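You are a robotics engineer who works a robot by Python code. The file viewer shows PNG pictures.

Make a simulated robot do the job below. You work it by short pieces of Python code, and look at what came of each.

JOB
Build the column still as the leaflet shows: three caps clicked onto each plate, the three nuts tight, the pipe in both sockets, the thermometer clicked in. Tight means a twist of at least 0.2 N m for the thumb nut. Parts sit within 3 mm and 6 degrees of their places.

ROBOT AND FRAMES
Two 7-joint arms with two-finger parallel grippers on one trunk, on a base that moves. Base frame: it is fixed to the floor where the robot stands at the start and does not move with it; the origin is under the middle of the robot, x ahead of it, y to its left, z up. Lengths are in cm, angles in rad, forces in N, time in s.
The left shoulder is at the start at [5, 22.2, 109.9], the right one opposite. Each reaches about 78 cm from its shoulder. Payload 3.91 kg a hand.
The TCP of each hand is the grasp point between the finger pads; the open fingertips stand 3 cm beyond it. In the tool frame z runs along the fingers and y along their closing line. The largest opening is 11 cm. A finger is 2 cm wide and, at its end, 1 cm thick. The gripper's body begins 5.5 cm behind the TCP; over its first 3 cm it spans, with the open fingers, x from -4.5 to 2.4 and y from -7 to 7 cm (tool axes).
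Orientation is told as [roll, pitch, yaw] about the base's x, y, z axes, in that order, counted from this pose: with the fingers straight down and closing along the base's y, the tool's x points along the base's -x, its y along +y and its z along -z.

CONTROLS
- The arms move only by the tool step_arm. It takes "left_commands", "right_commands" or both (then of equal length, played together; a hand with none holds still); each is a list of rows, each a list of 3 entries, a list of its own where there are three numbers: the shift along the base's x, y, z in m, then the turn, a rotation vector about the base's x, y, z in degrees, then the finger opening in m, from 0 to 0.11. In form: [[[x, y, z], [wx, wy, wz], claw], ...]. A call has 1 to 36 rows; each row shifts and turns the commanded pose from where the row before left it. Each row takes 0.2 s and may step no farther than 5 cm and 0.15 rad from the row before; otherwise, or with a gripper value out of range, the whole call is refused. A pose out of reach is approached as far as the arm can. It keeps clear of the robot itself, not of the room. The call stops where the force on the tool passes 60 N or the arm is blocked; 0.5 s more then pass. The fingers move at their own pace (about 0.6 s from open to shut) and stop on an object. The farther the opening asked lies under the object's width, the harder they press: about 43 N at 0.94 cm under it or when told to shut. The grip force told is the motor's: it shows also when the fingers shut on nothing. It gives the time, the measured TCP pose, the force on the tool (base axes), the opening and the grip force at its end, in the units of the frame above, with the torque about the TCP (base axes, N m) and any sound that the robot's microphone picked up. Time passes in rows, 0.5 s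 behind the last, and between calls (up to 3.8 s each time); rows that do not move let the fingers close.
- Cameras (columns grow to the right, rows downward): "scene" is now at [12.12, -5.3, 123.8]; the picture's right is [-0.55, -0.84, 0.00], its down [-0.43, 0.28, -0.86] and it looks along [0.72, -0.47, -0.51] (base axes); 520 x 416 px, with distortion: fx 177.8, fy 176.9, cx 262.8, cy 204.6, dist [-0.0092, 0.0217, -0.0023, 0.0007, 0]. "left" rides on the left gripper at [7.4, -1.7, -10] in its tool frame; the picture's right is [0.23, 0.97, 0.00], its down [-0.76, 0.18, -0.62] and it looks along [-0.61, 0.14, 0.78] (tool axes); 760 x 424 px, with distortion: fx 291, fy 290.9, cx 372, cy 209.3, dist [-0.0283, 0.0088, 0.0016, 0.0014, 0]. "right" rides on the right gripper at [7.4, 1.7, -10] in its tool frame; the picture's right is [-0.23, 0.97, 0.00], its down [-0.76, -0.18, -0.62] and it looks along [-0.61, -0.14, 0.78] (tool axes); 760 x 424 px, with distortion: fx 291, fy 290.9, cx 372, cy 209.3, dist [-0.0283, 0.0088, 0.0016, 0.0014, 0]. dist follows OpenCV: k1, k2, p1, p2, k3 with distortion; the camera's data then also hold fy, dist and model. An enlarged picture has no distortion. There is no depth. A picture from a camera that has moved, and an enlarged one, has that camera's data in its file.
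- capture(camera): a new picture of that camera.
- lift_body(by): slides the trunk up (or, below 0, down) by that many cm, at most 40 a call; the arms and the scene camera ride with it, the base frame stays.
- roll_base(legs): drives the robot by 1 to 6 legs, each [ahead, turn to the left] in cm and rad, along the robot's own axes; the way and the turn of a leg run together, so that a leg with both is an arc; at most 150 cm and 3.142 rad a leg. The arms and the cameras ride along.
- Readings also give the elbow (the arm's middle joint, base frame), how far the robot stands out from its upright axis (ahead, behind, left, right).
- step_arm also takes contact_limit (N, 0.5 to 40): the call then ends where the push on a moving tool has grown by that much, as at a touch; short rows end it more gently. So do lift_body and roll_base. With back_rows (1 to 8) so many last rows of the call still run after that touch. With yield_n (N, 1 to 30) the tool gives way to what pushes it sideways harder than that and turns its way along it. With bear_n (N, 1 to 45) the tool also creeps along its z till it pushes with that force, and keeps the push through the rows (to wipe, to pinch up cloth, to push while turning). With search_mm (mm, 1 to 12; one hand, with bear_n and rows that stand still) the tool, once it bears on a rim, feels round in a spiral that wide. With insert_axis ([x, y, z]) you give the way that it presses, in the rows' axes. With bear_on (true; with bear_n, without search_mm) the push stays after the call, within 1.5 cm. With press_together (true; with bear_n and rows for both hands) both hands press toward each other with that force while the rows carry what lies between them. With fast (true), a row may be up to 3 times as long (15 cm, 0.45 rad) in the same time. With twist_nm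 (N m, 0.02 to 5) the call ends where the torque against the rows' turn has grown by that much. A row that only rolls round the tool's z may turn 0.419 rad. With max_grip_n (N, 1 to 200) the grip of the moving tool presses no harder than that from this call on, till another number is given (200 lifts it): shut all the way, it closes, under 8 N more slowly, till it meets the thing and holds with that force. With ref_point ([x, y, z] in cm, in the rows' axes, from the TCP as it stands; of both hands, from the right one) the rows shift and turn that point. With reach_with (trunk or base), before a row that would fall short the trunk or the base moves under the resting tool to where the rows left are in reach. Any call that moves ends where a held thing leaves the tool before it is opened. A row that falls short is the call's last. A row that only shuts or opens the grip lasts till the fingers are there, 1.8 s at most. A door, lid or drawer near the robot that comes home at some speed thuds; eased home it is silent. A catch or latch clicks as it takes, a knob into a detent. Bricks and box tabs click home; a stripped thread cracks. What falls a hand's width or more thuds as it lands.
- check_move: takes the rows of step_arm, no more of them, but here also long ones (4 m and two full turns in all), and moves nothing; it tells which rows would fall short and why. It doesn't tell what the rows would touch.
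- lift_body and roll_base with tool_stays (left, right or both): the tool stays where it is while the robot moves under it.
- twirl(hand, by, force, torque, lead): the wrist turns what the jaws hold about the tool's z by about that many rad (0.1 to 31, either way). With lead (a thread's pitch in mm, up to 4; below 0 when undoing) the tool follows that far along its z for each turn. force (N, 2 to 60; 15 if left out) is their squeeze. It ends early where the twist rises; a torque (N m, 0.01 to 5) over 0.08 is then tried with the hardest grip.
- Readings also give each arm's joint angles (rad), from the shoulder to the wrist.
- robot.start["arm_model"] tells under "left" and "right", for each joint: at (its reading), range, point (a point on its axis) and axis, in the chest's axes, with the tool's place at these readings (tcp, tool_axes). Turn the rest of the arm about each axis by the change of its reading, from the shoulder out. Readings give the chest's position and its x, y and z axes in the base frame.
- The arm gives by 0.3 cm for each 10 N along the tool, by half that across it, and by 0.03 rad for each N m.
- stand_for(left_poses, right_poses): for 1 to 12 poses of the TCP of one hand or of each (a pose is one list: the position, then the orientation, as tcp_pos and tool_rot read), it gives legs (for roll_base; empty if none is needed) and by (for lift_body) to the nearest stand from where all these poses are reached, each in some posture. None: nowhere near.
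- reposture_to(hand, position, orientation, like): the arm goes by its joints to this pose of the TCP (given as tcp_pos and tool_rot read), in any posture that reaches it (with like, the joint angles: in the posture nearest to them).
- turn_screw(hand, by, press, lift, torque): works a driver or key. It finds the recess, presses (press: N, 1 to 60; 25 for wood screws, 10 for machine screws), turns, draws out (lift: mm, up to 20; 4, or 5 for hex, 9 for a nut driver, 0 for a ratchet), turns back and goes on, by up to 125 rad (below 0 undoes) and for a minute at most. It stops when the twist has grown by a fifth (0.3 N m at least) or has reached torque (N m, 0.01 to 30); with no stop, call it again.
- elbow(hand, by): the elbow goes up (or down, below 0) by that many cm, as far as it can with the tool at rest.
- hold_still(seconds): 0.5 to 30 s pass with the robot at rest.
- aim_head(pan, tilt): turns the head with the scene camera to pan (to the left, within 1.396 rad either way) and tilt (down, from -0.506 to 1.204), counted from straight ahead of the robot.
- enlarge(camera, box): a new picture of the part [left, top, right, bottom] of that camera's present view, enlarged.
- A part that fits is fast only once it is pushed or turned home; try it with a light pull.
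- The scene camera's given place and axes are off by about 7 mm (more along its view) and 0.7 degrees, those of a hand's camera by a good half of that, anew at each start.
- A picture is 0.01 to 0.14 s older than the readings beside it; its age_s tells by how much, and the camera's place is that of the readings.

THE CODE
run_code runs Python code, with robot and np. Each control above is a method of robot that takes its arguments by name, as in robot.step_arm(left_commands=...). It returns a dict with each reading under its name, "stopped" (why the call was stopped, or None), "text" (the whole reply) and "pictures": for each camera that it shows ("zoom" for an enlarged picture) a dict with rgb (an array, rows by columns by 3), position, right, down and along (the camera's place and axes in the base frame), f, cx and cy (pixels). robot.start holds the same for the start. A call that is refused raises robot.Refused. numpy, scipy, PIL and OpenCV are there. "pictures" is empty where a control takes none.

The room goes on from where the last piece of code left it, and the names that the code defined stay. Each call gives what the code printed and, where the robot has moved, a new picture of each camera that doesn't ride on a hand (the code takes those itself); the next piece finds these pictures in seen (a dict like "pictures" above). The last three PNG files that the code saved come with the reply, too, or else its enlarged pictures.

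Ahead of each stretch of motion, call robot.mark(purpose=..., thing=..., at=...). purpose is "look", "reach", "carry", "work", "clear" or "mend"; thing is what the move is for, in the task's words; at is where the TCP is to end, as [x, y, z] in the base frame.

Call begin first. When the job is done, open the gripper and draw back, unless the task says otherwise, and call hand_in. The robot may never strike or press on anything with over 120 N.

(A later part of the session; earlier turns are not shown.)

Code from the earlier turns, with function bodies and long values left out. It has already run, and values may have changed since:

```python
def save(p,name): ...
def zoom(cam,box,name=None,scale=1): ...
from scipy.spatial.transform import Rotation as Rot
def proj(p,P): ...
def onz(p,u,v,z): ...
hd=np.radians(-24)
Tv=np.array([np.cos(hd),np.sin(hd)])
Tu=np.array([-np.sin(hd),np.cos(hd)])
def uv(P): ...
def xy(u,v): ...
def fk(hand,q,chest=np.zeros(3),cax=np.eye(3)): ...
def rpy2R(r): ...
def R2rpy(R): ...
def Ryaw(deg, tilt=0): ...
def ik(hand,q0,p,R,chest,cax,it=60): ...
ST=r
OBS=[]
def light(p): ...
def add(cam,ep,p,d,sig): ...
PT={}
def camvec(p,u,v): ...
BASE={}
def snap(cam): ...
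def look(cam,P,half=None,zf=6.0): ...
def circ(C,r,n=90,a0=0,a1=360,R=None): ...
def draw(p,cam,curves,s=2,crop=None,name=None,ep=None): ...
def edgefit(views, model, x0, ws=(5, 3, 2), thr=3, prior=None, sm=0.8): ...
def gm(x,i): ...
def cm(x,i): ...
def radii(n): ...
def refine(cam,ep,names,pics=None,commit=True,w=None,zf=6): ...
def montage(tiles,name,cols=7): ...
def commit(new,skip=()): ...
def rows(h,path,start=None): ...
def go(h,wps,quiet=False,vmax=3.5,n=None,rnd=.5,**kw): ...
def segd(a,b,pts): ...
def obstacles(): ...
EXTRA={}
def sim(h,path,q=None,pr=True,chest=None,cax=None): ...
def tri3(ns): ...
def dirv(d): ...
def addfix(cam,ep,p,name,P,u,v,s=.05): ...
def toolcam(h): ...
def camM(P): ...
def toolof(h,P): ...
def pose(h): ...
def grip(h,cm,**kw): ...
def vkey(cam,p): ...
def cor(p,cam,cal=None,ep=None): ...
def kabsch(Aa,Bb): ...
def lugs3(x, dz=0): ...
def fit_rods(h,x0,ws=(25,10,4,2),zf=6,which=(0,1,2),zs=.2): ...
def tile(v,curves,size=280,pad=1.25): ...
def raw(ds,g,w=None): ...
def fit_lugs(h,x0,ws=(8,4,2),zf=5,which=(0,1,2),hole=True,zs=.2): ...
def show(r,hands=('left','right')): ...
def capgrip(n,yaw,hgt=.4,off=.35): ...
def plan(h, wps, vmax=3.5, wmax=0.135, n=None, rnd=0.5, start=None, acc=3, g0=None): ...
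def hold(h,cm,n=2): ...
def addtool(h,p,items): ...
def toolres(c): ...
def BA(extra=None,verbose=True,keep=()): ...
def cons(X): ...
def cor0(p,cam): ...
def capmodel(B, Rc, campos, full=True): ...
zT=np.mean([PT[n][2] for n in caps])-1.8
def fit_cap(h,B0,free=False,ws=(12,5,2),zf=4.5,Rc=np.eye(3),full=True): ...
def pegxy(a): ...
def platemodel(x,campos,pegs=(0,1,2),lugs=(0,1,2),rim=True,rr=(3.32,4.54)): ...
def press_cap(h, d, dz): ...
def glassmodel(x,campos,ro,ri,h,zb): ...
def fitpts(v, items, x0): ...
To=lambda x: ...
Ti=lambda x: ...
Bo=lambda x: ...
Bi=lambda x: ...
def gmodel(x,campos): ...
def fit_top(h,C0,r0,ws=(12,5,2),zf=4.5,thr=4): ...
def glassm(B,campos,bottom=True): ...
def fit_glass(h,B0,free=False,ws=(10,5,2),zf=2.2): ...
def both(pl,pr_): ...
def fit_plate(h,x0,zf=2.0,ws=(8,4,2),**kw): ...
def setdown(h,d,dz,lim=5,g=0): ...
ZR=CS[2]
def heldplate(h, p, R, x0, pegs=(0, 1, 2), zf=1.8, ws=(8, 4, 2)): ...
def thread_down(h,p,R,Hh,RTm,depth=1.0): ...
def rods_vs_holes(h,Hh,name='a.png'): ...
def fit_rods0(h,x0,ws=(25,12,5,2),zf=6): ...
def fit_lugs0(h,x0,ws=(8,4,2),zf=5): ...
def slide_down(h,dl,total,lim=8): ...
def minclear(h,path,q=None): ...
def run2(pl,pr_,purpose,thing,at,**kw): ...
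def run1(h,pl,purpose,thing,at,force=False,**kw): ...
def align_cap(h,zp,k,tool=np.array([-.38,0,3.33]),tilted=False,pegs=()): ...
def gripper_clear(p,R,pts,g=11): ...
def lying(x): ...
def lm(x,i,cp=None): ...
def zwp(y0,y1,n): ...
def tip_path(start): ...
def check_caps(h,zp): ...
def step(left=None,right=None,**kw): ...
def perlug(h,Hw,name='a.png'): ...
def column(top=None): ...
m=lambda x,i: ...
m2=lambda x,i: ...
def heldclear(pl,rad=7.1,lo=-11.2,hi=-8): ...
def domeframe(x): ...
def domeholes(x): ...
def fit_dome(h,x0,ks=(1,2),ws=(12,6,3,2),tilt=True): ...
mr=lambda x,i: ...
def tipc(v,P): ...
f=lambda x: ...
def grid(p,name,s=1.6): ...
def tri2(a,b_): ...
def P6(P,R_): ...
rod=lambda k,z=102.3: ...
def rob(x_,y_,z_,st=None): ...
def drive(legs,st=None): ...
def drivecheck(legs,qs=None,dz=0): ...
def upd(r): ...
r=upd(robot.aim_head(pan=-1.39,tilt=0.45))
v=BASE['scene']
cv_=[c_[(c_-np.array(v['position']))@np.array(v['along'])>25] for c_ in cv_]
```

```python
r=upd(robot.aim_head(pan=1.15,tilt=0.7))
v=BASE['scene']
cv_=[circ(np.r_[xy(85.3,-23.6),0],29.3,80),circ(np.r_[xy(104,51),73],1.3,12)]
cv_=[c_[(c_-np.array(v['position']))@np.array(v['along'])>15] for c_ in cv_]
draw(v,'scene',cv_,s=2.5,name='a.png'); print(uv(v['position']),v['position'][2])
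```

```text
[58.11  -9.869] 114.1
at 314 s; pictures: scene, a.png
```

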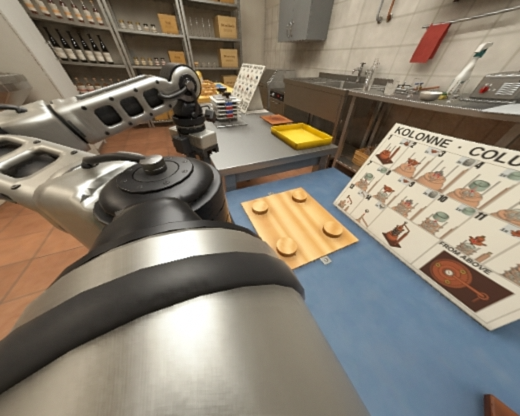

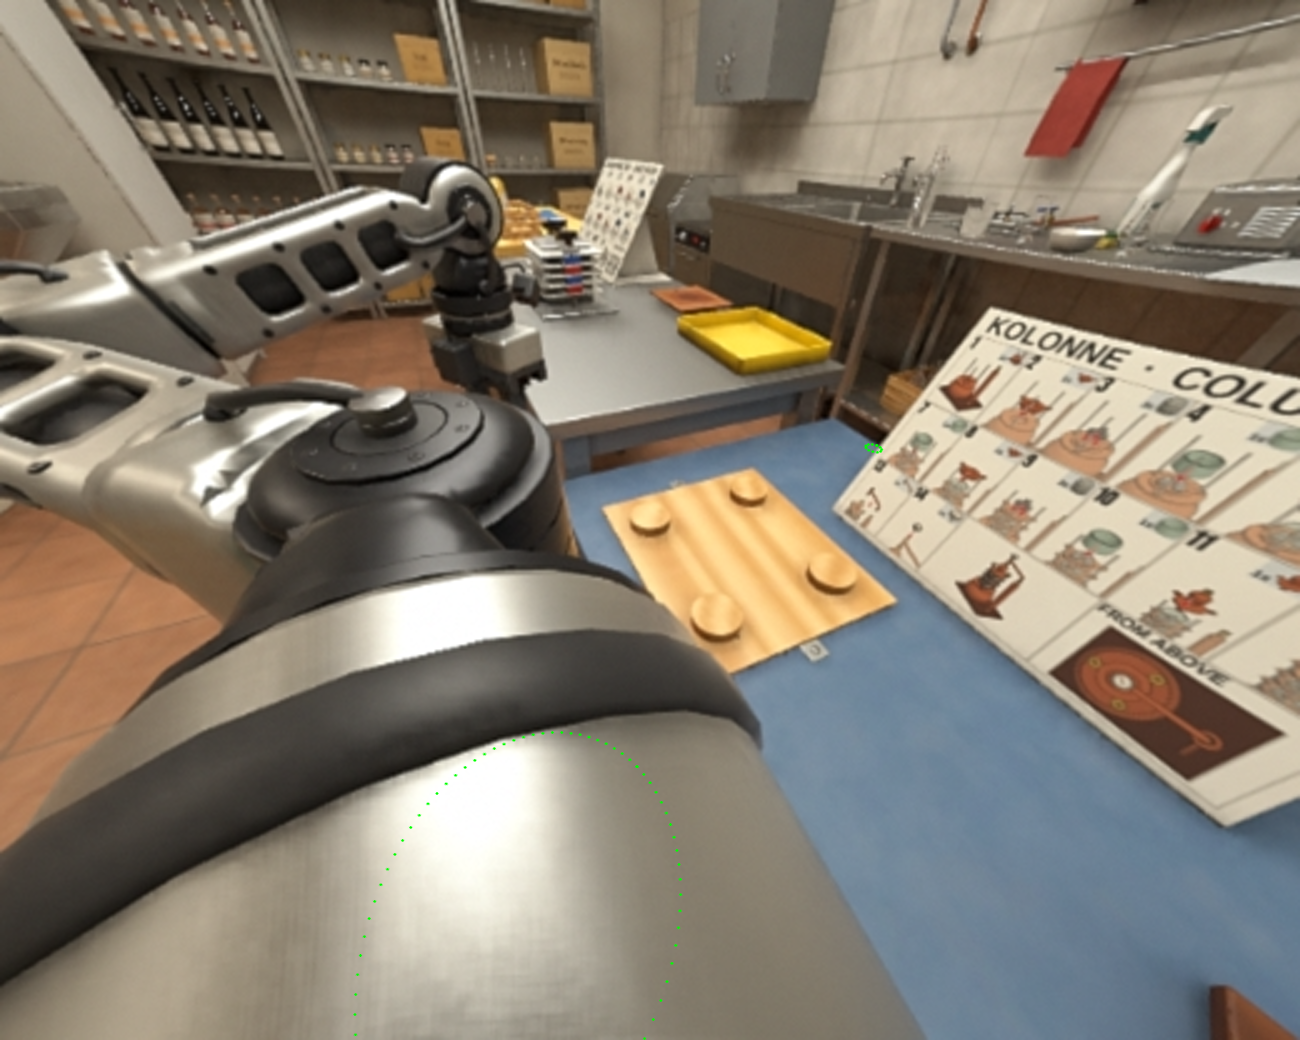

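```python
vl=cor0(BASE['left'],'left')
print([uv(onz(vl,a,b_,0)).round(0) for a,b_ in [(0,200),(100,237),(60,50),(200,100)]])
robot.mark(purpose='reach',thing='thumb nut',at=[float(x) for x in np.r_[xy(101,52),75.3]])
r=upd(robot.roll_base(legs=[[-4,-0.785],[-5,-0.785],[-30,0]])); show(r); print(r['robot x, y, heading'],uv(r['robot x, y, heading']),np.degrees(r['robot x, y, heading'][2]-hd),r['stands out'])
save(BASE['left'],'a.png')
```

```text
[array([ 164., -179.]), array([ 126., -171.]), array([162., -88.]), array([124., -70.])]
left tcp [90.79, -6.65, 89.7] rot [  0.    -0.23 100.27] F [0.1, -0.8, -0.8] T [0.01, 0.01, 0.02] gap 3.89 gf 0.1 
   q [1.607, 2.424, -1.321, 2.089, -1.456, 1.827, 0.264] elbow [91.09, 20.94, 101.41]
right tcp [-2.53, 16.16, 94.8] rot [-0.06 -0.23 75.52] F [0.9, -0.4, 0.3] T [-0.01, 0.01, 0.03] gap 4.04 gf 0.0 
   q [1.862, 1.731, -1.351, 2.196, -1.293, 2.011, 0.365] elbow [-3.58, 41.81, 101.31]
['time_s: 320.5'] chest z 101.65
[45.13, 23.54, -1.975] [ 85.594 -23.495] -89.15916453833758 [35.7, 29.3, 62.0, 58.0]
at 321 s; pictures: scene, a.png
```

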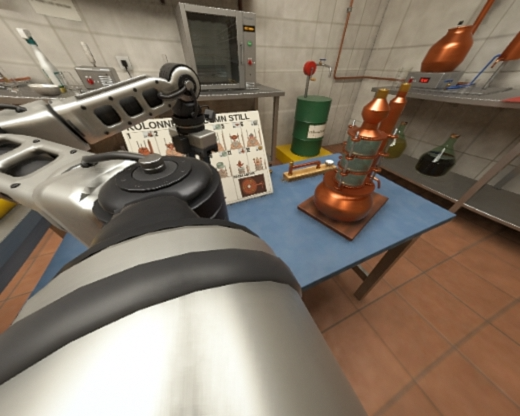

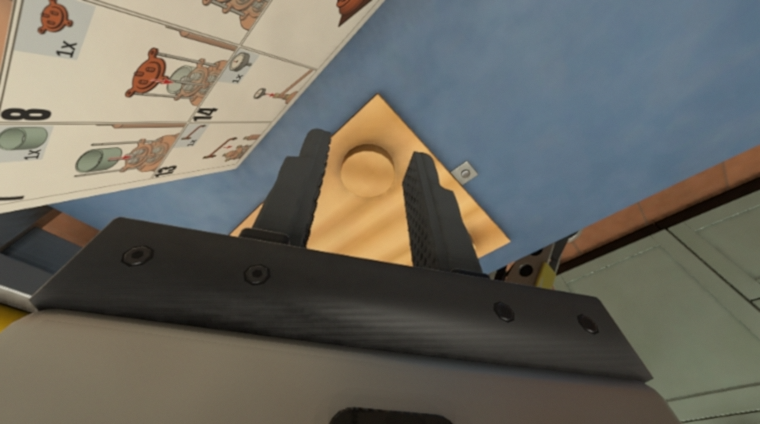

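```python
print([k for k in (OBS if isinstance(OBS,dict) else set(o[0] for o in OBS)) if 'nut' in str(k)])
p,R=pose('left'); print(uv(p),p[2])
for tgt,yw in [((104,47,88),130),((103,50,88),130),((102,53,80),130),((102,55,76),130)]:
    wps=[(np.r_[xy(96,29),90],Ryaw(115),4,3.8),(np.r_[xy(105,36),89.5],Ryaw(125),4,3.5),(np.r_[xy(*tgt[:2]),tgt[2]],Ryaw(yw),4,3)]
    pl=plan('left',wps); q=sim('left',pl); print(robot.check_move(left_commands=rows('left',pl))['text'][:250])
save(zoom('left',[60,140,300,240]),'a.png')
```

```text
[]
[76.708 30.455] 89.62515043224961
left rows 16 ikerr 0.7197 qend [ 1.771  2.416 -1.155  0.95  -2.034  1.911 -0.473] elbow [91.043 20.727 98.249] 
  qmin [ 1.612  2.416 -1.324  0.95  -2.034  1.828 -0.473] qmax [ 1.87   2.546 -1.126  2.131 -1.457  1.987  0.248] 
  close: {('leaf', 'body'): (3.0, 15)}
left hand would fall short: row 4, 5, 6, 7, 8, 9, 10 (row 4: joint 2, 6 at its end (1 is at the shoulder); short by 3.4 cm and 0.052 rad; another posture of the arm reaches the last pose; with reach_with the robot looks for a place from which the row
left rows 17 ikerr 0.7206 qend [ 1.701  2.281 -1.141  0.721 -2.037  1.842 -0.537] elbow [ 92.348  17.092 100.144] 
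  qmin [ 1.612  2.281 -1.324  0.721 -2.037  1.828 -0.537] qmax [ 1.87   2.546 -1.126  2.131 -1.457  1.987  0.248] 
  close: {('leaf', 'body'): (2.1, 15)}
left hand would fall short: row 4, 5, 6, 7, 8, 9, 10 (row 4: joint 2, 6 at its end (1 is at the shoulder); short by 3.5 cm and 0.052 rad; another posture of the arm reaches the last pose; with reach_with the robot looks for a place from which the row
left rows 18 ikerr 0.7202 qend [ 1.845  2.091 -1.247  0.338 -2.147  1.619 -0.684] elbow [93.067 11.178 98.702] 
  qmin [ 1.612  2.091 -1.324  0.338 -2.149  1.619 -0.684] qmax [ 1.919  2.546 -1.125  2.132 -1.457  1.987  0.247] 
  close: {('leaf', 'fore'): (1.4, 17), ('leaf', 'wrist'): (3.8, 14), ('leaf', 'body'): (2.3, 13)}
left hand would fall short: row 3, 4, 5, 6, 7, 8, 9 (row 3: joint 2, 6 at its end (1 is at the shoulder); short by 0.3 cm and 0.0 rad; another posture of the arm reaches the last pose; with reach_with the robot looks for a place from which the rows a
left rows 20 ikerr 0.7219 qend [ 2.171  2.014 -0.802  0.255 -2.842  1.563 -0.767] elbow [92.716  8.495 96.324] 
  qmin [ 1.612  2.014 -1.324  0.199 -2.842  1.546 -0.774] qmax [ 2.171  2.546 -0.79   2.131 -1.457  1.987  0.247] 
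  close: {('leaf', 'fore'): (-0.8, 19), ('leaf', 'wrist'): (3.6, 11), ('leaf', 'body'): (2.8, 14)}
left hand would fall short: row 4, 5, 6, 7, 8, 9, 10 (row 4: joint 2, 6 at its end (1 is at the shoulder); short by 3.6 cm and 0.052 rad; no clear posture reaches the last pose from here; it does with the tool turned by [0.332, -0.401, 0.0] rad about
at 321 s; pictures: scene, a.png
```

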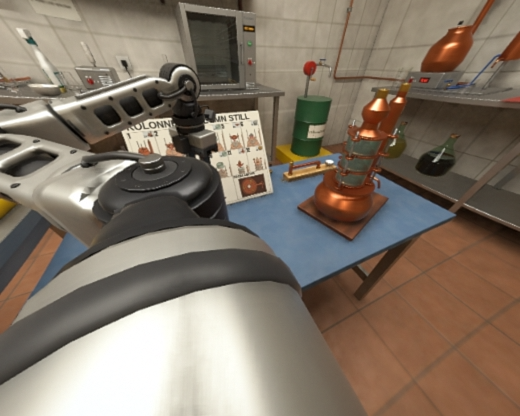

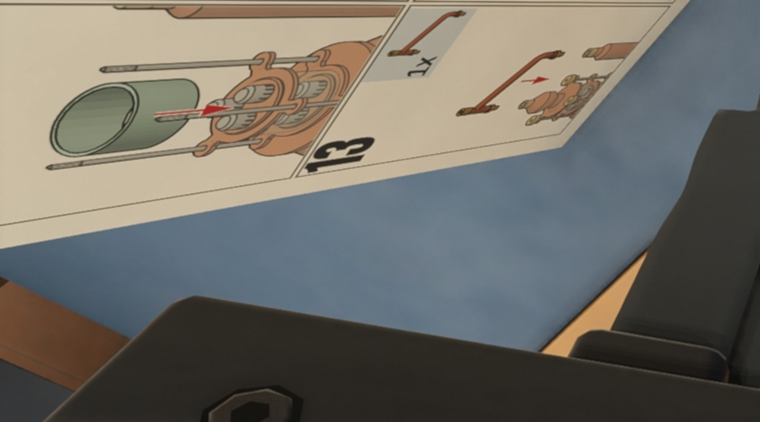

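```python
legs=[[0,0.60],[6,0]]
drivecheck(legs)
r=upd(robot.roll_base(legs=legs)); show(r); print(r['robot x, y, heading'],uv(r['robot x, y, heading']),np.degrees(r['robot x, y, heading'][2]-hd),r['stands out'])
p,R=pose('left'); print(uv(p),p[2])
for tgt,yw in [((103,51,86),135),((102,54,75.4),135),((103,56,75.4),135)]:
    wps=[(np.r_[xy(*tgt[:2]),tgt[2]],Ryaw(yw),4,3)]
    pl=plan('left',wps); q=sim('left',pl); print(robot.check_move(left_commands=rows('left',pl))['text'][:250])
save(BASE['left'],'a.png')
```

```text
end [ 80.7 -20. ] -54.8 hip v max -3.8 leg dist [78.6 38.9] n 12 {('left', 'leaf', 'fing'): (5.8, 1)}
left tcp [100.93, 19.71, 89.75] rot [  0.06  -0.4  135.16] F [-0.9, 0.5, 0.0] T [0.03, -0.02, 0.0] gap 3.89 gf 0.1 
   q [1.606, 2.424, -1.319, 2.089, -1.456, 1.826, 0.264] elbow [85.35, 43.06, 101.37]
right tcp [11.17, -14.64, 94.97] rot [  0.06  -0.29 110.29] F [-0.2, -0.4, 0.0] T [-0.03, 0.02, -0.01] gap 4.04 gf 0.1 
   q [1.862, 1.731, -1.349, 2.196, -1.293, 2.011, 0.367] elbow [-4.42, 6.01, 101.27]
['time_s: 325.7', "stopped in leg 2: the robot was blocked (the scanner: something stands in the base's way); the commanded pose is now the measured one"] chest z 101.58
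[46.21, 18.4, -1.373] [ 81.337 -20.418] -54.66710527146203 [35.7, 29.3, 62.0, 58.0]
[104.847  28.719] 89.72086005062633
left rows 11 ikerr 0.0 qend [ 1.532  1.733 -1.413  1.083 -1.621  1.679 -0.066] elbow [ 97.413  26.513 102.006] 
  qmin [ 1.532  1.733 -1.416  1.083 -1.621  1.679 -0.066] qmax [ 1.605  2.42  -1.323  2.081 -1.458  1.825  0.26 ] 
  close: {('leaf', 'body'): (2.3, 7)}
every row is in reach
left rows 13 ikerr 0.0001 qend [ 1.57   1.556 -1.906  0.821 -1.337  1.326 -0.177] elbow [ 98.476  21.449 100.921] 
  qmin [ 1.57   1.556 -1.906  0.821 -1.588  1.326 -0.177] qmax [ 1.617  2.422 -1.328  2.084 -1.337  1.821  0.26 ] 
  close: {('leaf', 'fore'): (3.8, 8), ('leaf', 'wrist'): (3.8, 8), ('leaf', 'body'): (2.4, 7)}
every row is in reach
left rows 14 ikerr 0.0001 qend [ 1.488  1.429 -1.926  0.551 -1.197  1.336 -0.333] elbow [ 98.676  17.748 100.384] 
  qmin [ 1.488  1.429 -1.926  0.551 -1.587  1.336 -0.333] qmax [ 1.613  2.422 -1.328  2.083 -1.197  1.821  0.259] 
  close: {('leaf', 'fore'): (3.8, 13), ('leaf', 'body'): (2.9, 7)}
every row is in reach
at 326 s; pictures: scene, a.png
```

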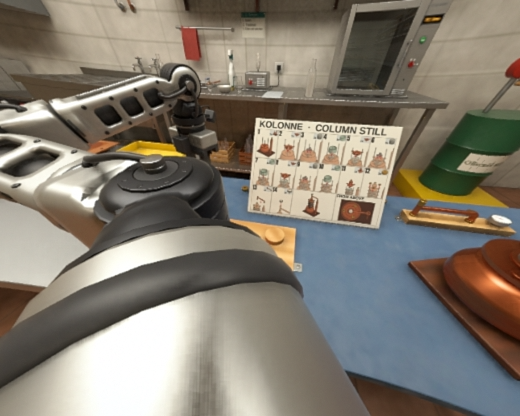

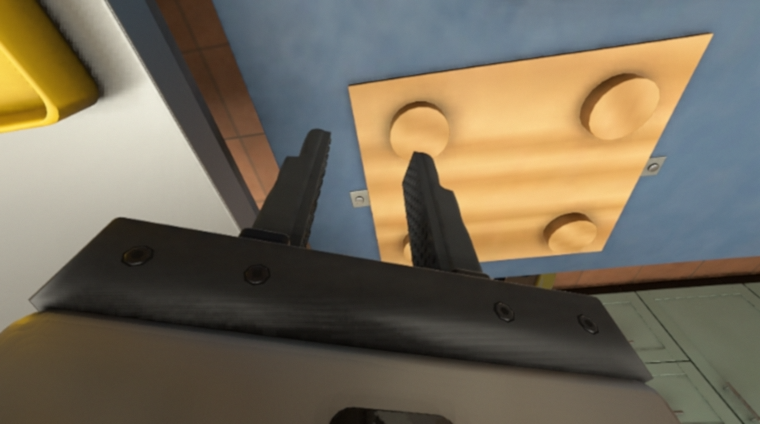

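```python
zz=zoom('scene',[205,155,291,224]); grid(zz,'a.png',s=2)
zc=cor(zz,'scene')
print(proj(zc,np.array([PT['leafBL'],PT['leafTL']])))
```

```text
[[ 261.084  337.373]
 [ 306.847 -222.933]]
at 326 s; pictures: a.png
```

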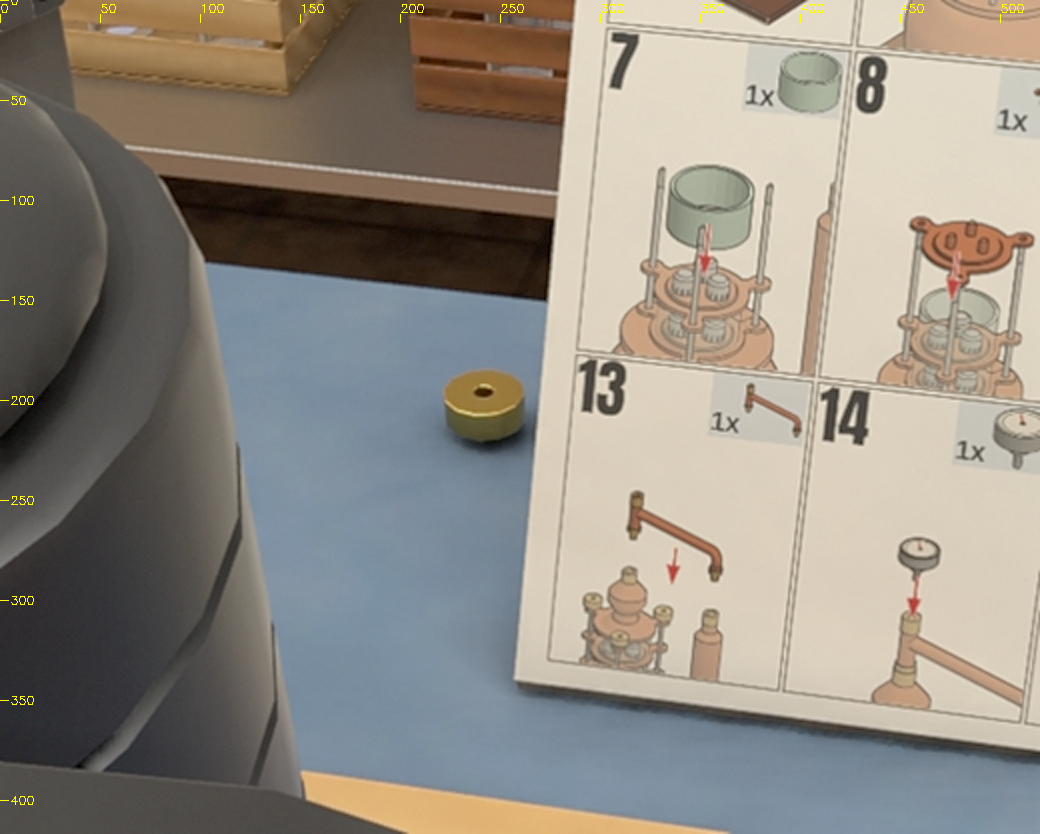

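```python
n3=onz(zc,242,195.5,zT+1.45); print(n3,uv(n3))
print('leaf BL seen',uv(onz(zc,257.5,341,PT['leafBL'][2])),uv(PT['leafBL']),uv(PT['leafTL']))
for yw in (135,150):
    wps=[(np.r_[xy(104,42),86],Ryaw((135+yw)/2),4,3.5),(np.r_[n3[:2],80.3],Ryaw(yw),4,3)]
    pl=plan('left',wps); q=sim('left',pl); print(robot.check_move(left_commands=rows('left',pl))['text'][:250])
    sim('left',[(np.r_[n3[:2],z_],Ryaw(yw),.04) for z_ in (79,77,75.2)],q=q)
```

```text
[113.542   6.781  73.507] [98.109 45.819]
leaf BL seen [93.471 32.799] [93.356 33.137] [94.131 48.329]
left rows 10 ikerr 0.0 qend [ 1.566  1.85  -1.642  1.472 -1.562  1.495  0.209] elbow [ 96.22   29.763 101.467] 
  qmin [ 1.566  1.85  -1.642  1.472 -1.573  1.495  0.155] qmax [ 1.605  2.418 -1.326  2.078 -1.46   1.822  0.259] 
  close: {('leaf', 'fore'): (-0.0, 9), ('leaf', 'wrist'): (-0.7, 9), ('leaf', 'body'): (-0.3, 7), ('leaf', 'fing'): (2.4, 8), ('leaf', 'ring'): (0.2, 9), ('leaf', 'bump'): (2.6, 9)}
every row is in reach
left rows 3 ikerr 0.0 qend [ 1.531  1.819 -1.79   1.442 -1.527  1.317  0.203] elbow [ 96.547  28.98  101.363] 
  qmin [ 1.531  1.819 -1.79   1.442 -1.555  1.317  0.203] qmax [ 1.557  1.845 -1.68   1.467 -1.527  1.45   0.208] 
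  close: {('leaf', 'fore'): (-0.6, 2), ('leaf', 'wrist'): (-0.7, 0), ('leaf', 'body'): (-0.3, 0), ('leaf', 'fing'): (3.1, 0), ('leaf', 'ring'): (0.2, 0), ('leaf', 'bump'): (2.9, 0)}
left rows 10 ikerr 0.0 qend [ 1.562  1.85  -1.64   1.472 -1.561  1.494  0.471] elbow [ 96.22   29.761 101.496] 
  qmin [ 1.562  1.85  -1.64   1.472 -1.572  1.494  0.264] qmax [ 1.605  2.418 -1.326  2.078 -1.46   1.822  0.471] 
  close: {('leaf', 'fore'): (-0.0, 9), ('leaf', 'wrist'): (-0.7, 9), ('leaf', 'body'): (-0.3, 7), ('leaf', 'fing'): (2.5, 7), ('leaf', 'ring'): (0.2, 9), ('leaf', 'bump'): (2.4, 9)}
every row is in reach
left rows 3 ikerr 0.0 qend [ 1.527  1.819 -1.787  1.442 -1.526  1.316  0.465] elbow [ 96.549  28.974 101.389] 
  qmin [ 1.527  1.819 -1.787  1.442 -1.553  1.316  0.465] qmax [ 1.553  1.845 -1.677  1.467 -1.526  1.449  0.47 ] 
  close: {('leaf', 'fore'): (-0.6, 2), ('leaf', 'wrist'): (-0.7, 0), ('leaf', 'body'): (-0.1, 0), ('leaf', 'fing'): (3.7, 0), ('leaf', 'ring'): (0.2, 0), ('leaf', 'bump'): (2.5, 0)}
at 326 s; pictures: scene
```

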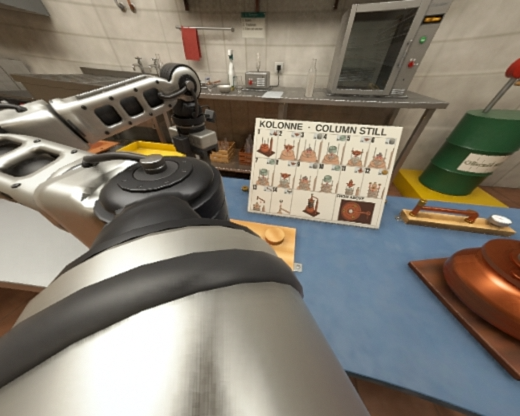

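```python
PT['nut3']=n3.copy()
# treat the leaflet as a solid wedge
def wedge():
    pts=[]
    for u_ in (51.9,93.8):
        for s_ in np.linspace(0,1,20):
            for t_ in np.linspace(0,1,12):
                v0=33.0+s_*16; z0=zT+s_*26.4
                pts.append(np.r_[xy(u_,v0+(53-v0)*t_*(1-s_**4)),z0])
    return np.array(pts)
EXTRA['wedge']=(wedge(),0.0)
Rn=Ryaw(246,-10)
hv=np.r_[xy(101.2,45.6),80.6]
wps=[(np.r_[xy(105,39),86.5],Ryaw(200,-5),4,3.5),(hv,Rn,4,3)]
pl=plan('left',wps); q=sim('left',pl)
gp=np.r_[n3[:2],zT+0.95]-Rn[:,2]*2.45; print(uv(gp),gp[2])
sim('left',[(hv+(gp-hv)*s_,Rn,.04) for s_ in (.3,.6,1)],q=q)
r=run1('left',pl,'reach','thumb nut',gp)
save(BASE['left'],'a.png')
```

```text
left rows 18 ikerr 0.0 qend [ 1.578  1.948 -1.65   1.397 -1.399  1.432  1.956] elbow [ 94.921  32.384 101.36 ] 
  qmin [ 1.546  1.948 -1.65   1.397 -1.472  1.432  0.281] qmax [ 1.605  2.428 -1.321  2.088 -1.399  1.826  1.956] 
  close: {}
[98.534 45.819] 75.42024382415757
left rows 3 ikerr 0.0 qend [ 1.572  1.878 -1.822  1.397 -1.363  1.249  1.992] elbow [ 95.846  30.577 101.074] 
  qmin [ 1.572  1.878 -1.822  1.397 -1.39   1.249  1.968] qmax [ 1.577  1.931 -1.701  1.402 -1.363  1.378  1.992] 
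  close: {('leaf', 'fore'): (3.1, 2), ('leaf', 'wrist'): (2.7, 2), ('leaf', 'body'): (3.5, 2), ('leaf', 'ring'): (3.6, 2), ('leaf', 'bump'): (3.0, 2), ('wedge', 'fore'): (3.6, 2), ('wedge', 'wrist'): (2.6, 2), ('wedge', 'body'): (3.4, 2), ('wedge', 'fing'): (3.3, 2), ('wedge', 'ring'): (3.0, 2), ('wedge', 'bump'): (1.3, 2)}
left 18 {} q [ 1.578  1.948 -1.65   1.397 -1.399  1.432  1.956] elbow [ 94.921  32.384 101.36 ]
every row is in reach
left tcp [114.73, 9.45, 80.59] rot [  -0.06  -10.03 -114.19] F [-0.6, 0.3, 0.0] T [0.01, 0.01, 0.03] gap 3.89 gf 0.1 
   q [1.426, 1.932, -1.576, 1.382, -1.33, 1.377, 1.941] elbow [94.62, 31.97, 102.9]
['time_s: 329.7'] chest z 101.55
at 330 s; pictures: scene, a.png
```

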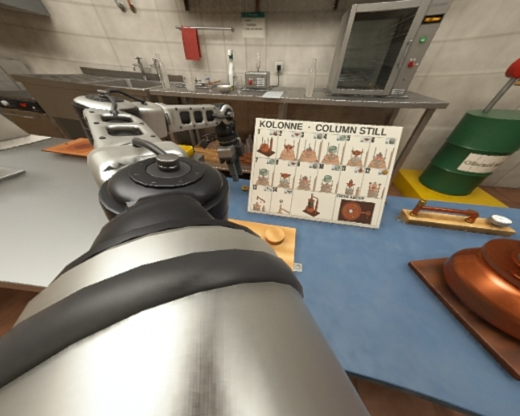

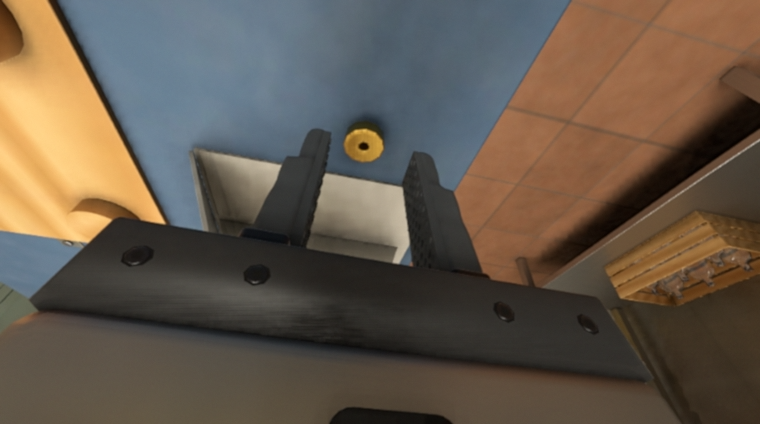

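```python
def poly12(C,rc,a0,n=6,Q=np.eye(3)):
    out=[]
    for k in range(12):
        a,b_=np.radians(a0+15+30*k),np.radians(a0+45+30*k); s_=np.linspace(.15,.85,n)[:,None]
        out.append(np.array(C)+(rc*(np.array([np.cos(a),np.sin(a),0])*(1-s_)+np.array([np.cos(b_),np.sin(b_),0])*s_))@Q.T)
    return out
def fit_nut(h,C0,zf=5,ws=(40,20,8,3),freez=False):
    v=cor0(look(h,C0,zf=zf),h)
    x,e,n=edgefit([v],lambda x,i:[circ([x[0],x[1],C0[2]],1.3,80),circ([x[0],x[1],C0[2]],.3,30)],C0[:2],ws=ws,thr=5)
    best=None
    for a0 in (0,10,20):
        mm=lambda x,i:poly12([x[0],x[1],C0[2]],x[3],x[2])+[circ([x[0],x[1],C0[2]],x[4],30)]
        x2,e,n=edgefit([v],mm,np.r_[x,a0,1.33,.3],ws=(5,3,2),thr=5)
        if best is None or e<best[1]: best=(x2,e)
    return best[0],best[1],(v,mm(best[0],0))
v=cor0(BASE['left'],'left'); c0=onz(v,364,146,zT+1.45); print(c0,uv(c0))
xn,e,tn=fit_nut('left',c0); print(xn,e,uv(xn))
print([uv(onz(v,a,b_,zT+.2)).round(1) for a,b_ in [(193,149),(280,165),(330,174),(402,186)]])
montage([tile(tn[0],tn[1],500,pad=1.8)],'a.png',cols=1)
save(zoom('left',[170,120,470,287]),'b.png')
save(look('scene',np.r_[xy(97,46),86],zf=4),'c.png')
```

```text
[113.659   6.85   73.507] [98.219 45.897]
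[113.594   6.835  -2.08    1.313   0.32 ] 0.62 [98.179 45.844]
[array([93.8, 33.7]), array([93.9, 40.2]), array([94., 44.]), array([94.3, 49.8])]
at 330 s; pictures: a.png, b.png, c.png
```

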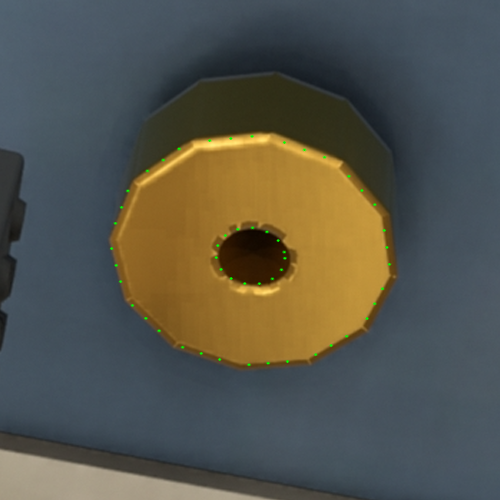

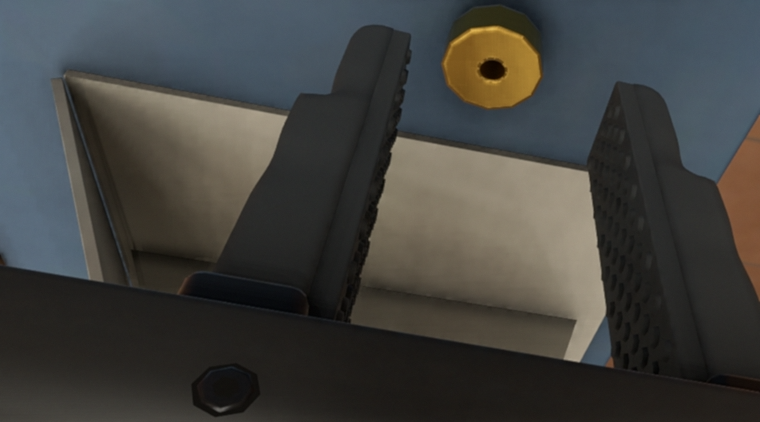

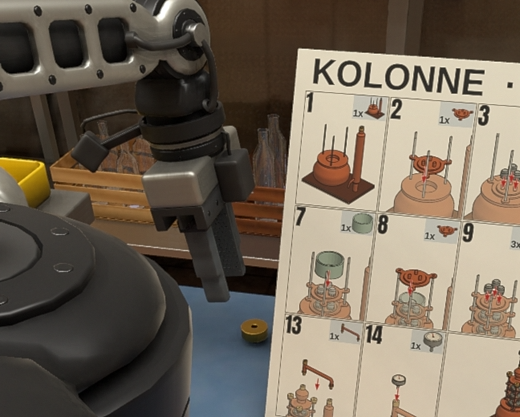

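```python
p,R=pose('left'); n3=np.r_[xn[:2],zT+1.45]
Rn=Ryaw(237.9,-7); gp=np.r_[n3[:2],zT+0.95]-Rn[:,2]*2.5
wps=[(gp-Rn[:,2]*2.0+np.r_[.3*Tu,0],Rn,3.8,1.8),(gp,Rn,3.6,1.0)]
pl=plan('left',wps); q=sim('left',pl)
robot.mark(purpose='reach',thing='thumb nut',at=[float(x) for x in gp])
r=step(left=rows('left',pl),contact_limit=6); show(r,['left'])
p,R=pose('left'); xn2,e,tn=fit_nut('left',n3,zf=4,ws=(20,8,3)); print(p,xn2,e,(np.r_[xn2[:2],zT+.95]-p)@R)
save(BASE['left'],'a.png'); save(look('scene',np.r_[xy(97,46),86],zf=4),'c.png')
```

```text
left rows 8 ikerr 0.0 qend [ 1.395  1.844 -1.704  1.393 -1.346  1.243  1.877] elbow [ 96.308  29.555 102.36 ] 
  qmin [ 1.395  1.844 -1.704  1.385 -1.361  1.243  1.869] qmax [ 1.425  1.93  -1.582  1.398 -1.332  1.371  1.932] 
  close: {('leaf', 'fore'): (2.0, 7), ('leaf', 'wrist'): (1.9, 6), ('leaf', 'body'): (3.9, 6), ('leaf', 'ring'): (2.9, 7), ('leaf', 'bump'): (2.4, 3), ('wedge', 'fore'): (2.5, 7), ('wedge', 'wrist'): (1.8, 7), ('wedge', 'body'): (2.2, 7), ('wedge', 'fing'): (3.1, 7), ('wedge', 'ring'): (2.4, 7), ('wedge', 'bump'): (0.8, 7)}
left tcp [113.69, 7.25, 75.55] rot [   0.     -6.82 -121.81] F [0.5, -0.6, -0.3] T [0.03, 0.01, 0.0] gap 3.62 gf 0.1 
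   q [1.414, 1.847, -1.717, 1.398, -1.358, 1.246, 1.888] elbow [96.27, 29.57, 102.49]
['time_s: 332.9'] chest z 101.57
[113.63    7.441  75.471] [113.486   6.964  -2.792   1.318   0.304] 0.54 [-0.183  0.121  2.503]
at 333 s; pictures: scene, a.png, c.png
```

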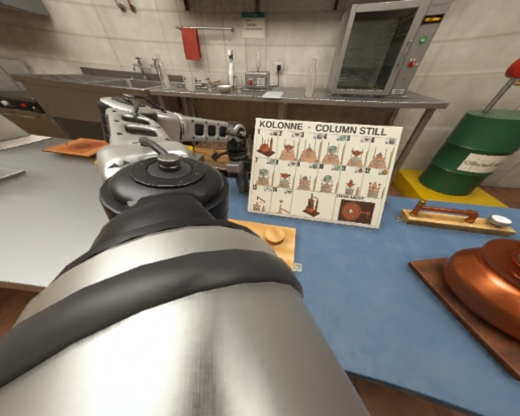

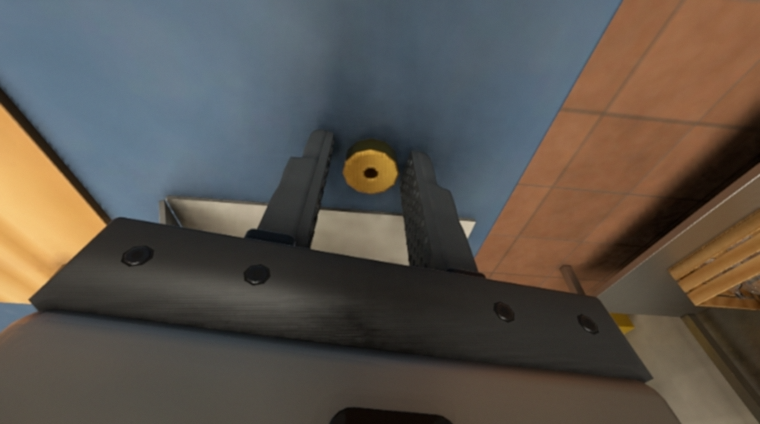

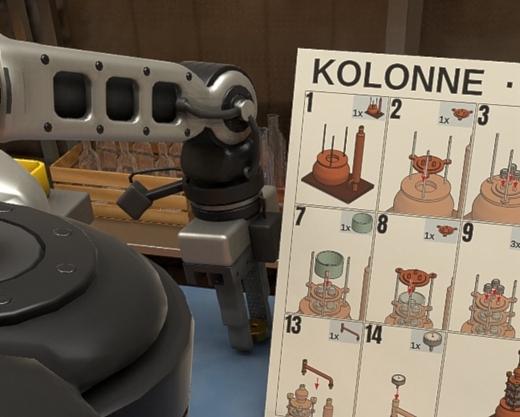

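```python
zz=look('scene',np.r_[xy(97,46),91],zf=6); zc=cor(zz,'scene')
q=ST['left_joint angles']; t,Rt,Pj,Aj=fk('left',q,np.array(ST['chest position']),ST['chest axes'])
W=p-R[:,2]*19; print(W,Pj[5],uv(W))
edge=np.array([np.r_[xy(93.8+.5*s_,33.2+15.5*s_),zT+.3+26.2*s_] for s_ in np.linspace(0,1,40)])
draw(zz,'scene',[edge,circ(W,.2,8),circ(p-R[:,2]*12.5,3.6,60,R=R)],s=2.2,name='a.png')
print(zz['rgb'].shape, zc['f'], np.linalg.norm(W-zc['position']), uv(zc['position']))
```

```text
[114.777   9.408  94.334] [114.894   9.103  94.343] [101.011  45.878]
(417, 520, 3) 1066.0 62.463416567297706 [80.097 -9.824]
at 333 s; pictures: a.png
```

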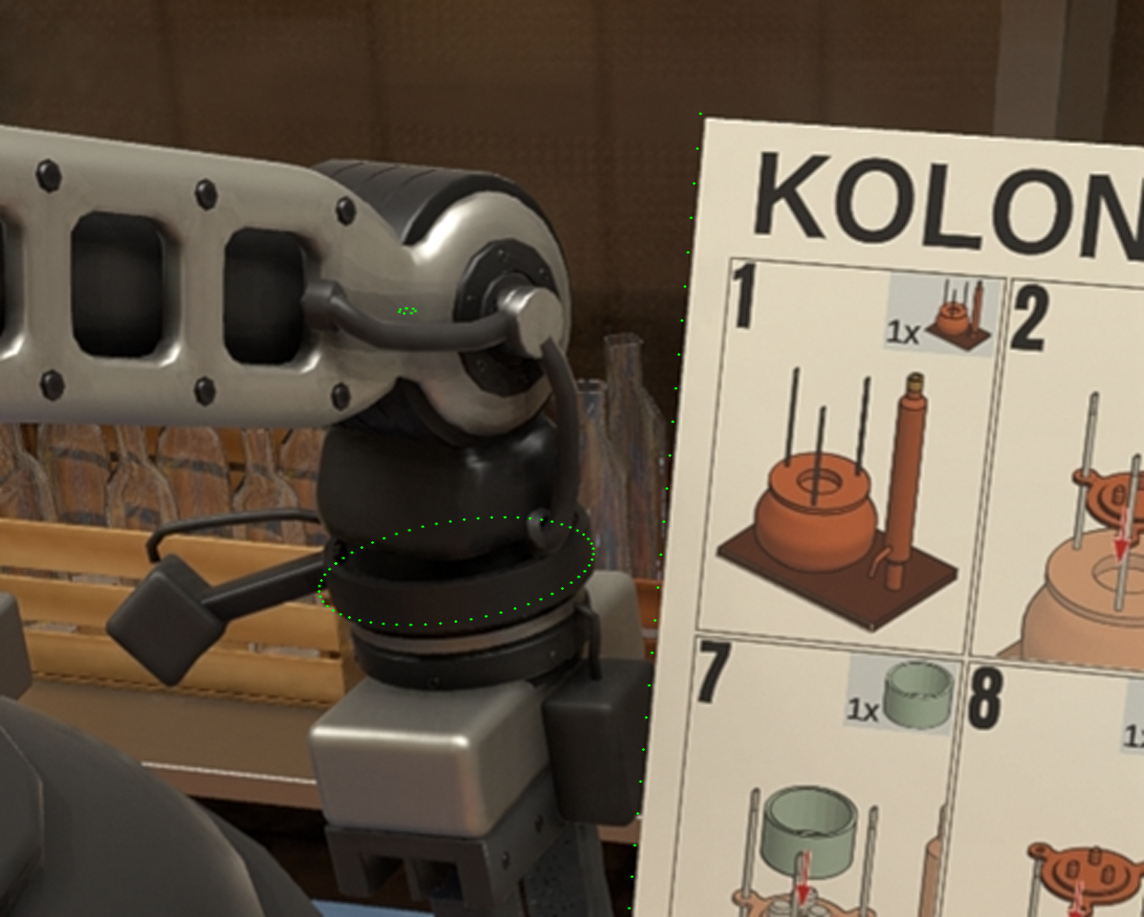

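```python
Cn=np.r_[xn2[:2],zT+.95]
Rn2=Ryaw(237.4,-2.5); gp=Cn-Rn2[:,2]*2.5
pl=[(p+(gp-p)*s_,Rot.from_rotvec(s_*Rot.from_matrix(Rn2@R.T).as_rotvec()).as_matrix()@R,.034) for s_ in (.3,.7,1,1)]
rw=rows('left',pl,start=(p,R))+raw([(0,0,0)],0)
r=step(left=rw,max_grip_n=25); show(r,['left'])
p,R=pose('left'); xn3,e,tn=fit_nut('left',np.r_[Cn[:2],zT+1.45],zf=4,ws=(20,8,3)); print(p,np.degrees(R2rpy(R)),xn3,e,(np.r_[xn3[:2],zT+1.45]-p)@R)
montage([tile(tn[0],tn[1],500,pad=1.8)],'a.png',cols=1); save(look('scene',np.r_[xy(97,46),86],zf=4),'c.png')
```

```text
left tcp [113.67, 6.86, 75.6] rot [  -0.11   -2.46 -122.61] F [0.6, 0.4, 0.1] T [-0.02, 0.02, 0.03] gap 2.64 gf 17.5 
   q [1.389, 1.822, -1.686, 1.422, -1.438, 1.276, 1.946] elbow [96.57, 28.97, 102.15]
['time_s: 334.3', 'left_mean force: [0.26, -0.35, 0.04]', 'right_mean force: [-0.3, 0.25, -0.08]'] chest z 101.57
[113.581   7.036  75.603] [  -0.056   -2.526 -122.638] [113.502   6.943  -2.601   1.364   0.335] 0.18 [-0.029 -0.014  2.099]
at 334 s; pictures: scene, a.png, c.png
```

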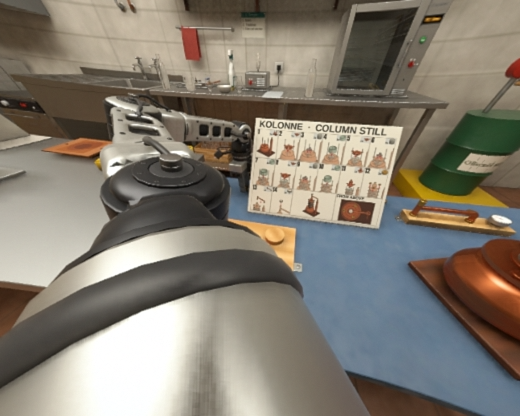

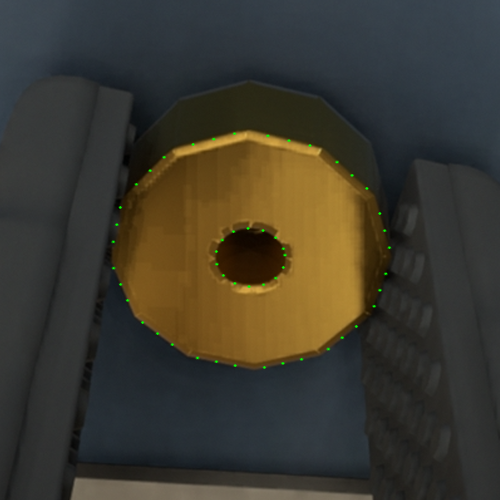

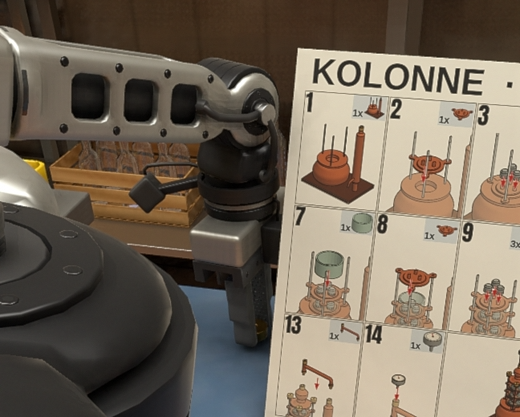

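```python
nutT=(np.r_[xn3[:2],zT+1.45]-p)@R; nutAx=np.array([0,0,1.])@R; print(nutT,nutAx)
Rr=Ryaw(130.6,-2.5)
def tcp_for(Ptop,R_): return np.array(Ptop)-R_@nutT
hv=tcp_for(np.r_[PT['r0t'][:2],ZR+2.9+1.45],Rr); print(hv)
wps=[(p+np.r_[2.2*Tu-.5*Tv,2.2],Ryaw(237,-5),0,1.8),(np.r_[xy(102,36),86],Ryaw(222,-3),0,3.5),(np.r_[xy(90,28.5),96],Ryaw(195,-2.5),0,3.8),(np.r_[xy(62,21),105],Ryaw(152,-2.5),0,4),(hv+np.r_[4*Tu,.6],Rr,0,3.8),(hv,Rr,0,2)]
pl=plan('left',wps,g0=0); q=sim('left',pl); print(robot.check_move(left_commands=rows('left',pl))['text'][:250])
for z_ in (103.9,102.3):
    for yw in (130.6,85.6,40.6):
        q=sim('left',[(np.r_[PT['r0t'][:2],z_],Ryaw(yw),.034)],q=q)
```

```text
[-0.029 -0.014  2.099] [-0.044 -0.001 -0.999]
[ 62.131 -32.821 106.774]
left rows 28 ikerr 0.1065 qend [ 2.024  0.012 -1.555  0.61  -1.272  1.967  1.177] elbow [ 72.546  -8.712 114.641] 
  qmin [ 1.274  0.012 -1.682  0.61  -1.437  1.28   1.177] qmax [ 2.129  2.2   -0.655  2.144 -1.096  1.987  2.08 ] 
  close: {('leaf', 'fore'): (0.7, 0), ('leaf', 'wrist'): (0.6, 0), ('leaf', 'body'): (3.2, 0), ('leaf', 'ring'): (1.8, 0), ('leaf', 'bump'): (2.0, 0), ('rods', 'fing'): (3.1, 27), ('dome', 'fing'): (1.7, 27), ('wedge', 'fore'): (1.2, 0), ('wedge', 'wrist'): (0.9, 0), ('wedge', 'body'): (1.7, 0), ('wedge', 'fing'): (3.5, 0), ('wedge', 'ring'): (1.7, 0), ('wedge', 'bump'): (0.4, 0)}
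left hand would fall short: row 22, 23, 24, 25, 26, 27 (row 22: joint 2 at its end (1 is at the shoulder); short by 1.3 cm and 0.035 rad; another posture of the arm reaches the last pose; with reach_with the robot looks for a place from which the row
left rows 1 ikerr 0.0 qend [ 1.986  0.096 -1.567  0.819 -1.29   1.881  1.277] elbow [ 75.126  -8.723 113.597] 
  qmin [ 1.986  0.096 -1.567  0.819 -1.29   1.881  1.277] qmax [ 1.986  0.096 -1.567  0.819 -1.29   1.881  1.277] 
  close: {('rods', 'fing'): (1.5, 0), ('dome', 'body'): (1.6, 0), ('dome', 'fing'): (0.6, 0)}
left rows 1 ikerr 0.0 qend [ 1.968  0.096 -1.525  0.819 -1.328  1.898  0.497] elbow [ 75.148  -8.893 113.203] 
  qmin [ 1.968  0.096 -1.525  0.819 -1.328  1.898  0.497] qmax [ 1.968  0.096 -1.525  0.819 -1.328  1.898  0.497] 
  close: {('rods', 'fing'): (1.5, 0), ('dome', 'body'): (2.9, 0), ('dome', 'fing'): (2.2, 0)}
left rows 1 ikerr 0.0 qend [ 1.953  0.095 -1.489  0.819 -1.362  1.913 -0.285] elbow [ 75.153  -9.039 112.859] 
  qmin [ 1.953  0.095 -1.489  0.819 -1.362  1.913 -0.285] qmax [ 1.953  0.095 -1.489  0.819 -1.362  1.913 -0.285] 
  close: {('rods', 'fing'): (1.5, 0), ('dome', 'body'): (1.6, 0), ('dome', 'fing'): (0.6, 0)}
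left rows 1 ikerr 0.0 qend [ 1.959  0.122 -1.57   0.877 -1.298  1.85   1.304] elbow [ 75.919  -8.855 112.845] 
  qmin [ 1.959  0.122 -1.57   0.877 -1.298  1.85   1.304] qmax [ 1.959  0.122 -1.57   0.877 -1.298  1.85   1.304] 
  close: {('rods', 'fing'): (1.4, 0), ('dome', 'body'): (0.8, 0), ('dome', 'fing'): (0.3, 0), ('dome', 'bump'): (3.7, 0)}
left rows 1 ikerr 0.0 qend [ 1.94   0.121 -1.528  0.877 -1.336  1.869  0.524] elbow [ 75.942  -9.028 112.409] 
  qmin [ 1.94   0.121 -1.528  0.877 -1.336  1.869  0.524] qmax [ 1.94   0.121 -1.528  0.877 -1.336  1.869  0.524] 
  close: {('rods', 'fing'): (1.4, 0), ('dome', 'cam'): (3.3, 0), ('dome', 'body'): (2.5, 0), ('dome', 'fing'): (0.8, 0)}
left rows 1 ikerr 0.0 qend [ 1.924  0.12  -1.491  0.877 -1.37   1.885 -0.258] elbow [ 75.946  -9.177 112.031] 
  qmin [ 1.924  0.12  -1.491  0.877 -1.37   1.885 -0.258] qmax [ 1.924  0.12  -1.491  0.877 -1.37   1.885 -0.258] 
  close: {('rods', 'fing'): (1.4, 0), ('dome', 'body'): (0.8, 0), ('dome', 'fing'): (0.3, 0), ('dome', 'bump'): (3.7, 0)}
at 334 s; pictures: scene
```

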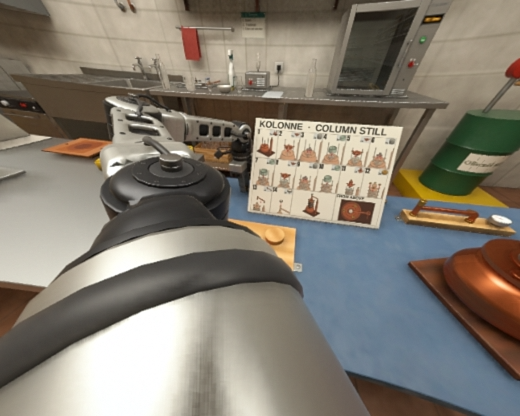

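```python
cands=[
[(p+np.r_[2.2*Tu-.3*Tv,2.5],Ryaw(237,-5),0,1.8),(np.r_[xy(101,43),88],Ryaw(228,-4),0,3.5),(np.r_[xy(91,38),98],Ryaw(200,-2.5),0,3.8),(np.r_[xy(66,31),103],Ryaw(160,-2.5),0,4),(hv+np.r_[5*Tu+3*Tv,.3],Ryaw(135,-2.5),0,3.8),(hv,Rr,0,2)],
[(p+np.r_[2.2*Tu-.3*Tv,2.5],Ryaw(237,-5),0,1.8),(np.r_[xy(101,42),87],Ryaw(228,-4),0,3.5),(np.r_[xy(88,35),95],Ryaw(200,-2.5),0,3.8),(np.r_[xy(60,26),100],Ryaw(155,-2.5),0,4),(hv+np.r_[5*Tu+1.5*Tv,-.3],Ryaw(135,-2.5),0,3.8),(hv,Rr,0,2)]]
for wps in cands:
    pl=plan('left',wps,g0=0); q=sim('left',pl); print(robot.check_move(left_commands=rows('left',pl))['text'][:250])
```

```text
left rows 28 ikerr 0.7364 qend [-1.113  2.546  1.571  0.994 -1.184  1.89   1.385] elbow [ 88.194  -1.825 112.956] 
  qmin [-1.113  1.718 -1.681  0.994 -1.451  1.281  1.364] qmax [ 1.457  2.546  1.571  1.762 -0.767  1.987  1.937] 
  close: {('leaf', 'fore'): (0.6, 0), ('leaf', 'wrist'): (0.6, 0), ('leaf', 'body'): (0.5, 6), ('leaf', 'fing'): (1.6, 7), ('leaf', 'ring'): (1.8, 0), ('leaf', 'bump'): (1.9, 5), ('rods', 'fing'): (3.1, 27), ('dome', 'fing'): (1.7, 27), ('wedge', 'fore'): (1.2, 0), ('wedge', 'wrist'): (0.9, 0), ('wedge', 'body'): (1.1, 6), ('wedge', 'fing'): (2.4, 7), ('wedge', 'ring'): (1.7, 0), ('wedge', 'bump'): (0.4, 0)}
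left hand would fall short: row 22, 23, 24, 25, 26, 27 (row 22: joint 2 at its end (1 is at the shoulder); short by 3.5 cm and 0.07 rad; another posture of the arm reaches the last pose; with reach_with the robot looks for a place from which the rows
left rows 27 ikerr 0.0343 qend [ 2.003  0.011 -1.488  0.61  -1.336  1.987  1.183] elbow [ 72.563  -8.919 114.205] 
  qmin [ 1.392  0.011 -1.681  0.61  -1.442  1.281  1.183] qmax [ 2.003  2.008 -1.019  1.928 -1.304  1.987  1.941] 
  close: {('leaf', 'fore'): (0.6, 0), ('leaf', 'wrist'): (0.6, 0), ('leaf', 'body'): (0.2, 6), ('leaf', 'fing'): (1.5, 7), ('leaf', 'ring'): (1.8, 0), ('leaf', 'bump'): (2.0, 0), ('rods', 'fing'): (3.1, 24), ('dome', 'fing'): (1.7, 26), ('wedge', 'fore'): (1.2, 0), ('wedge', 'wrist'): (0.9, 0), ('wedge', 'body'): (1.0, 6), ('wedge', 'fing'): (2.3, 7), ('wedge', 'ring'): (1.7, 0), ('wedge', 'bump'): (0.4, 0)}
every row is in reach
at 334 s; pictures: scene
```

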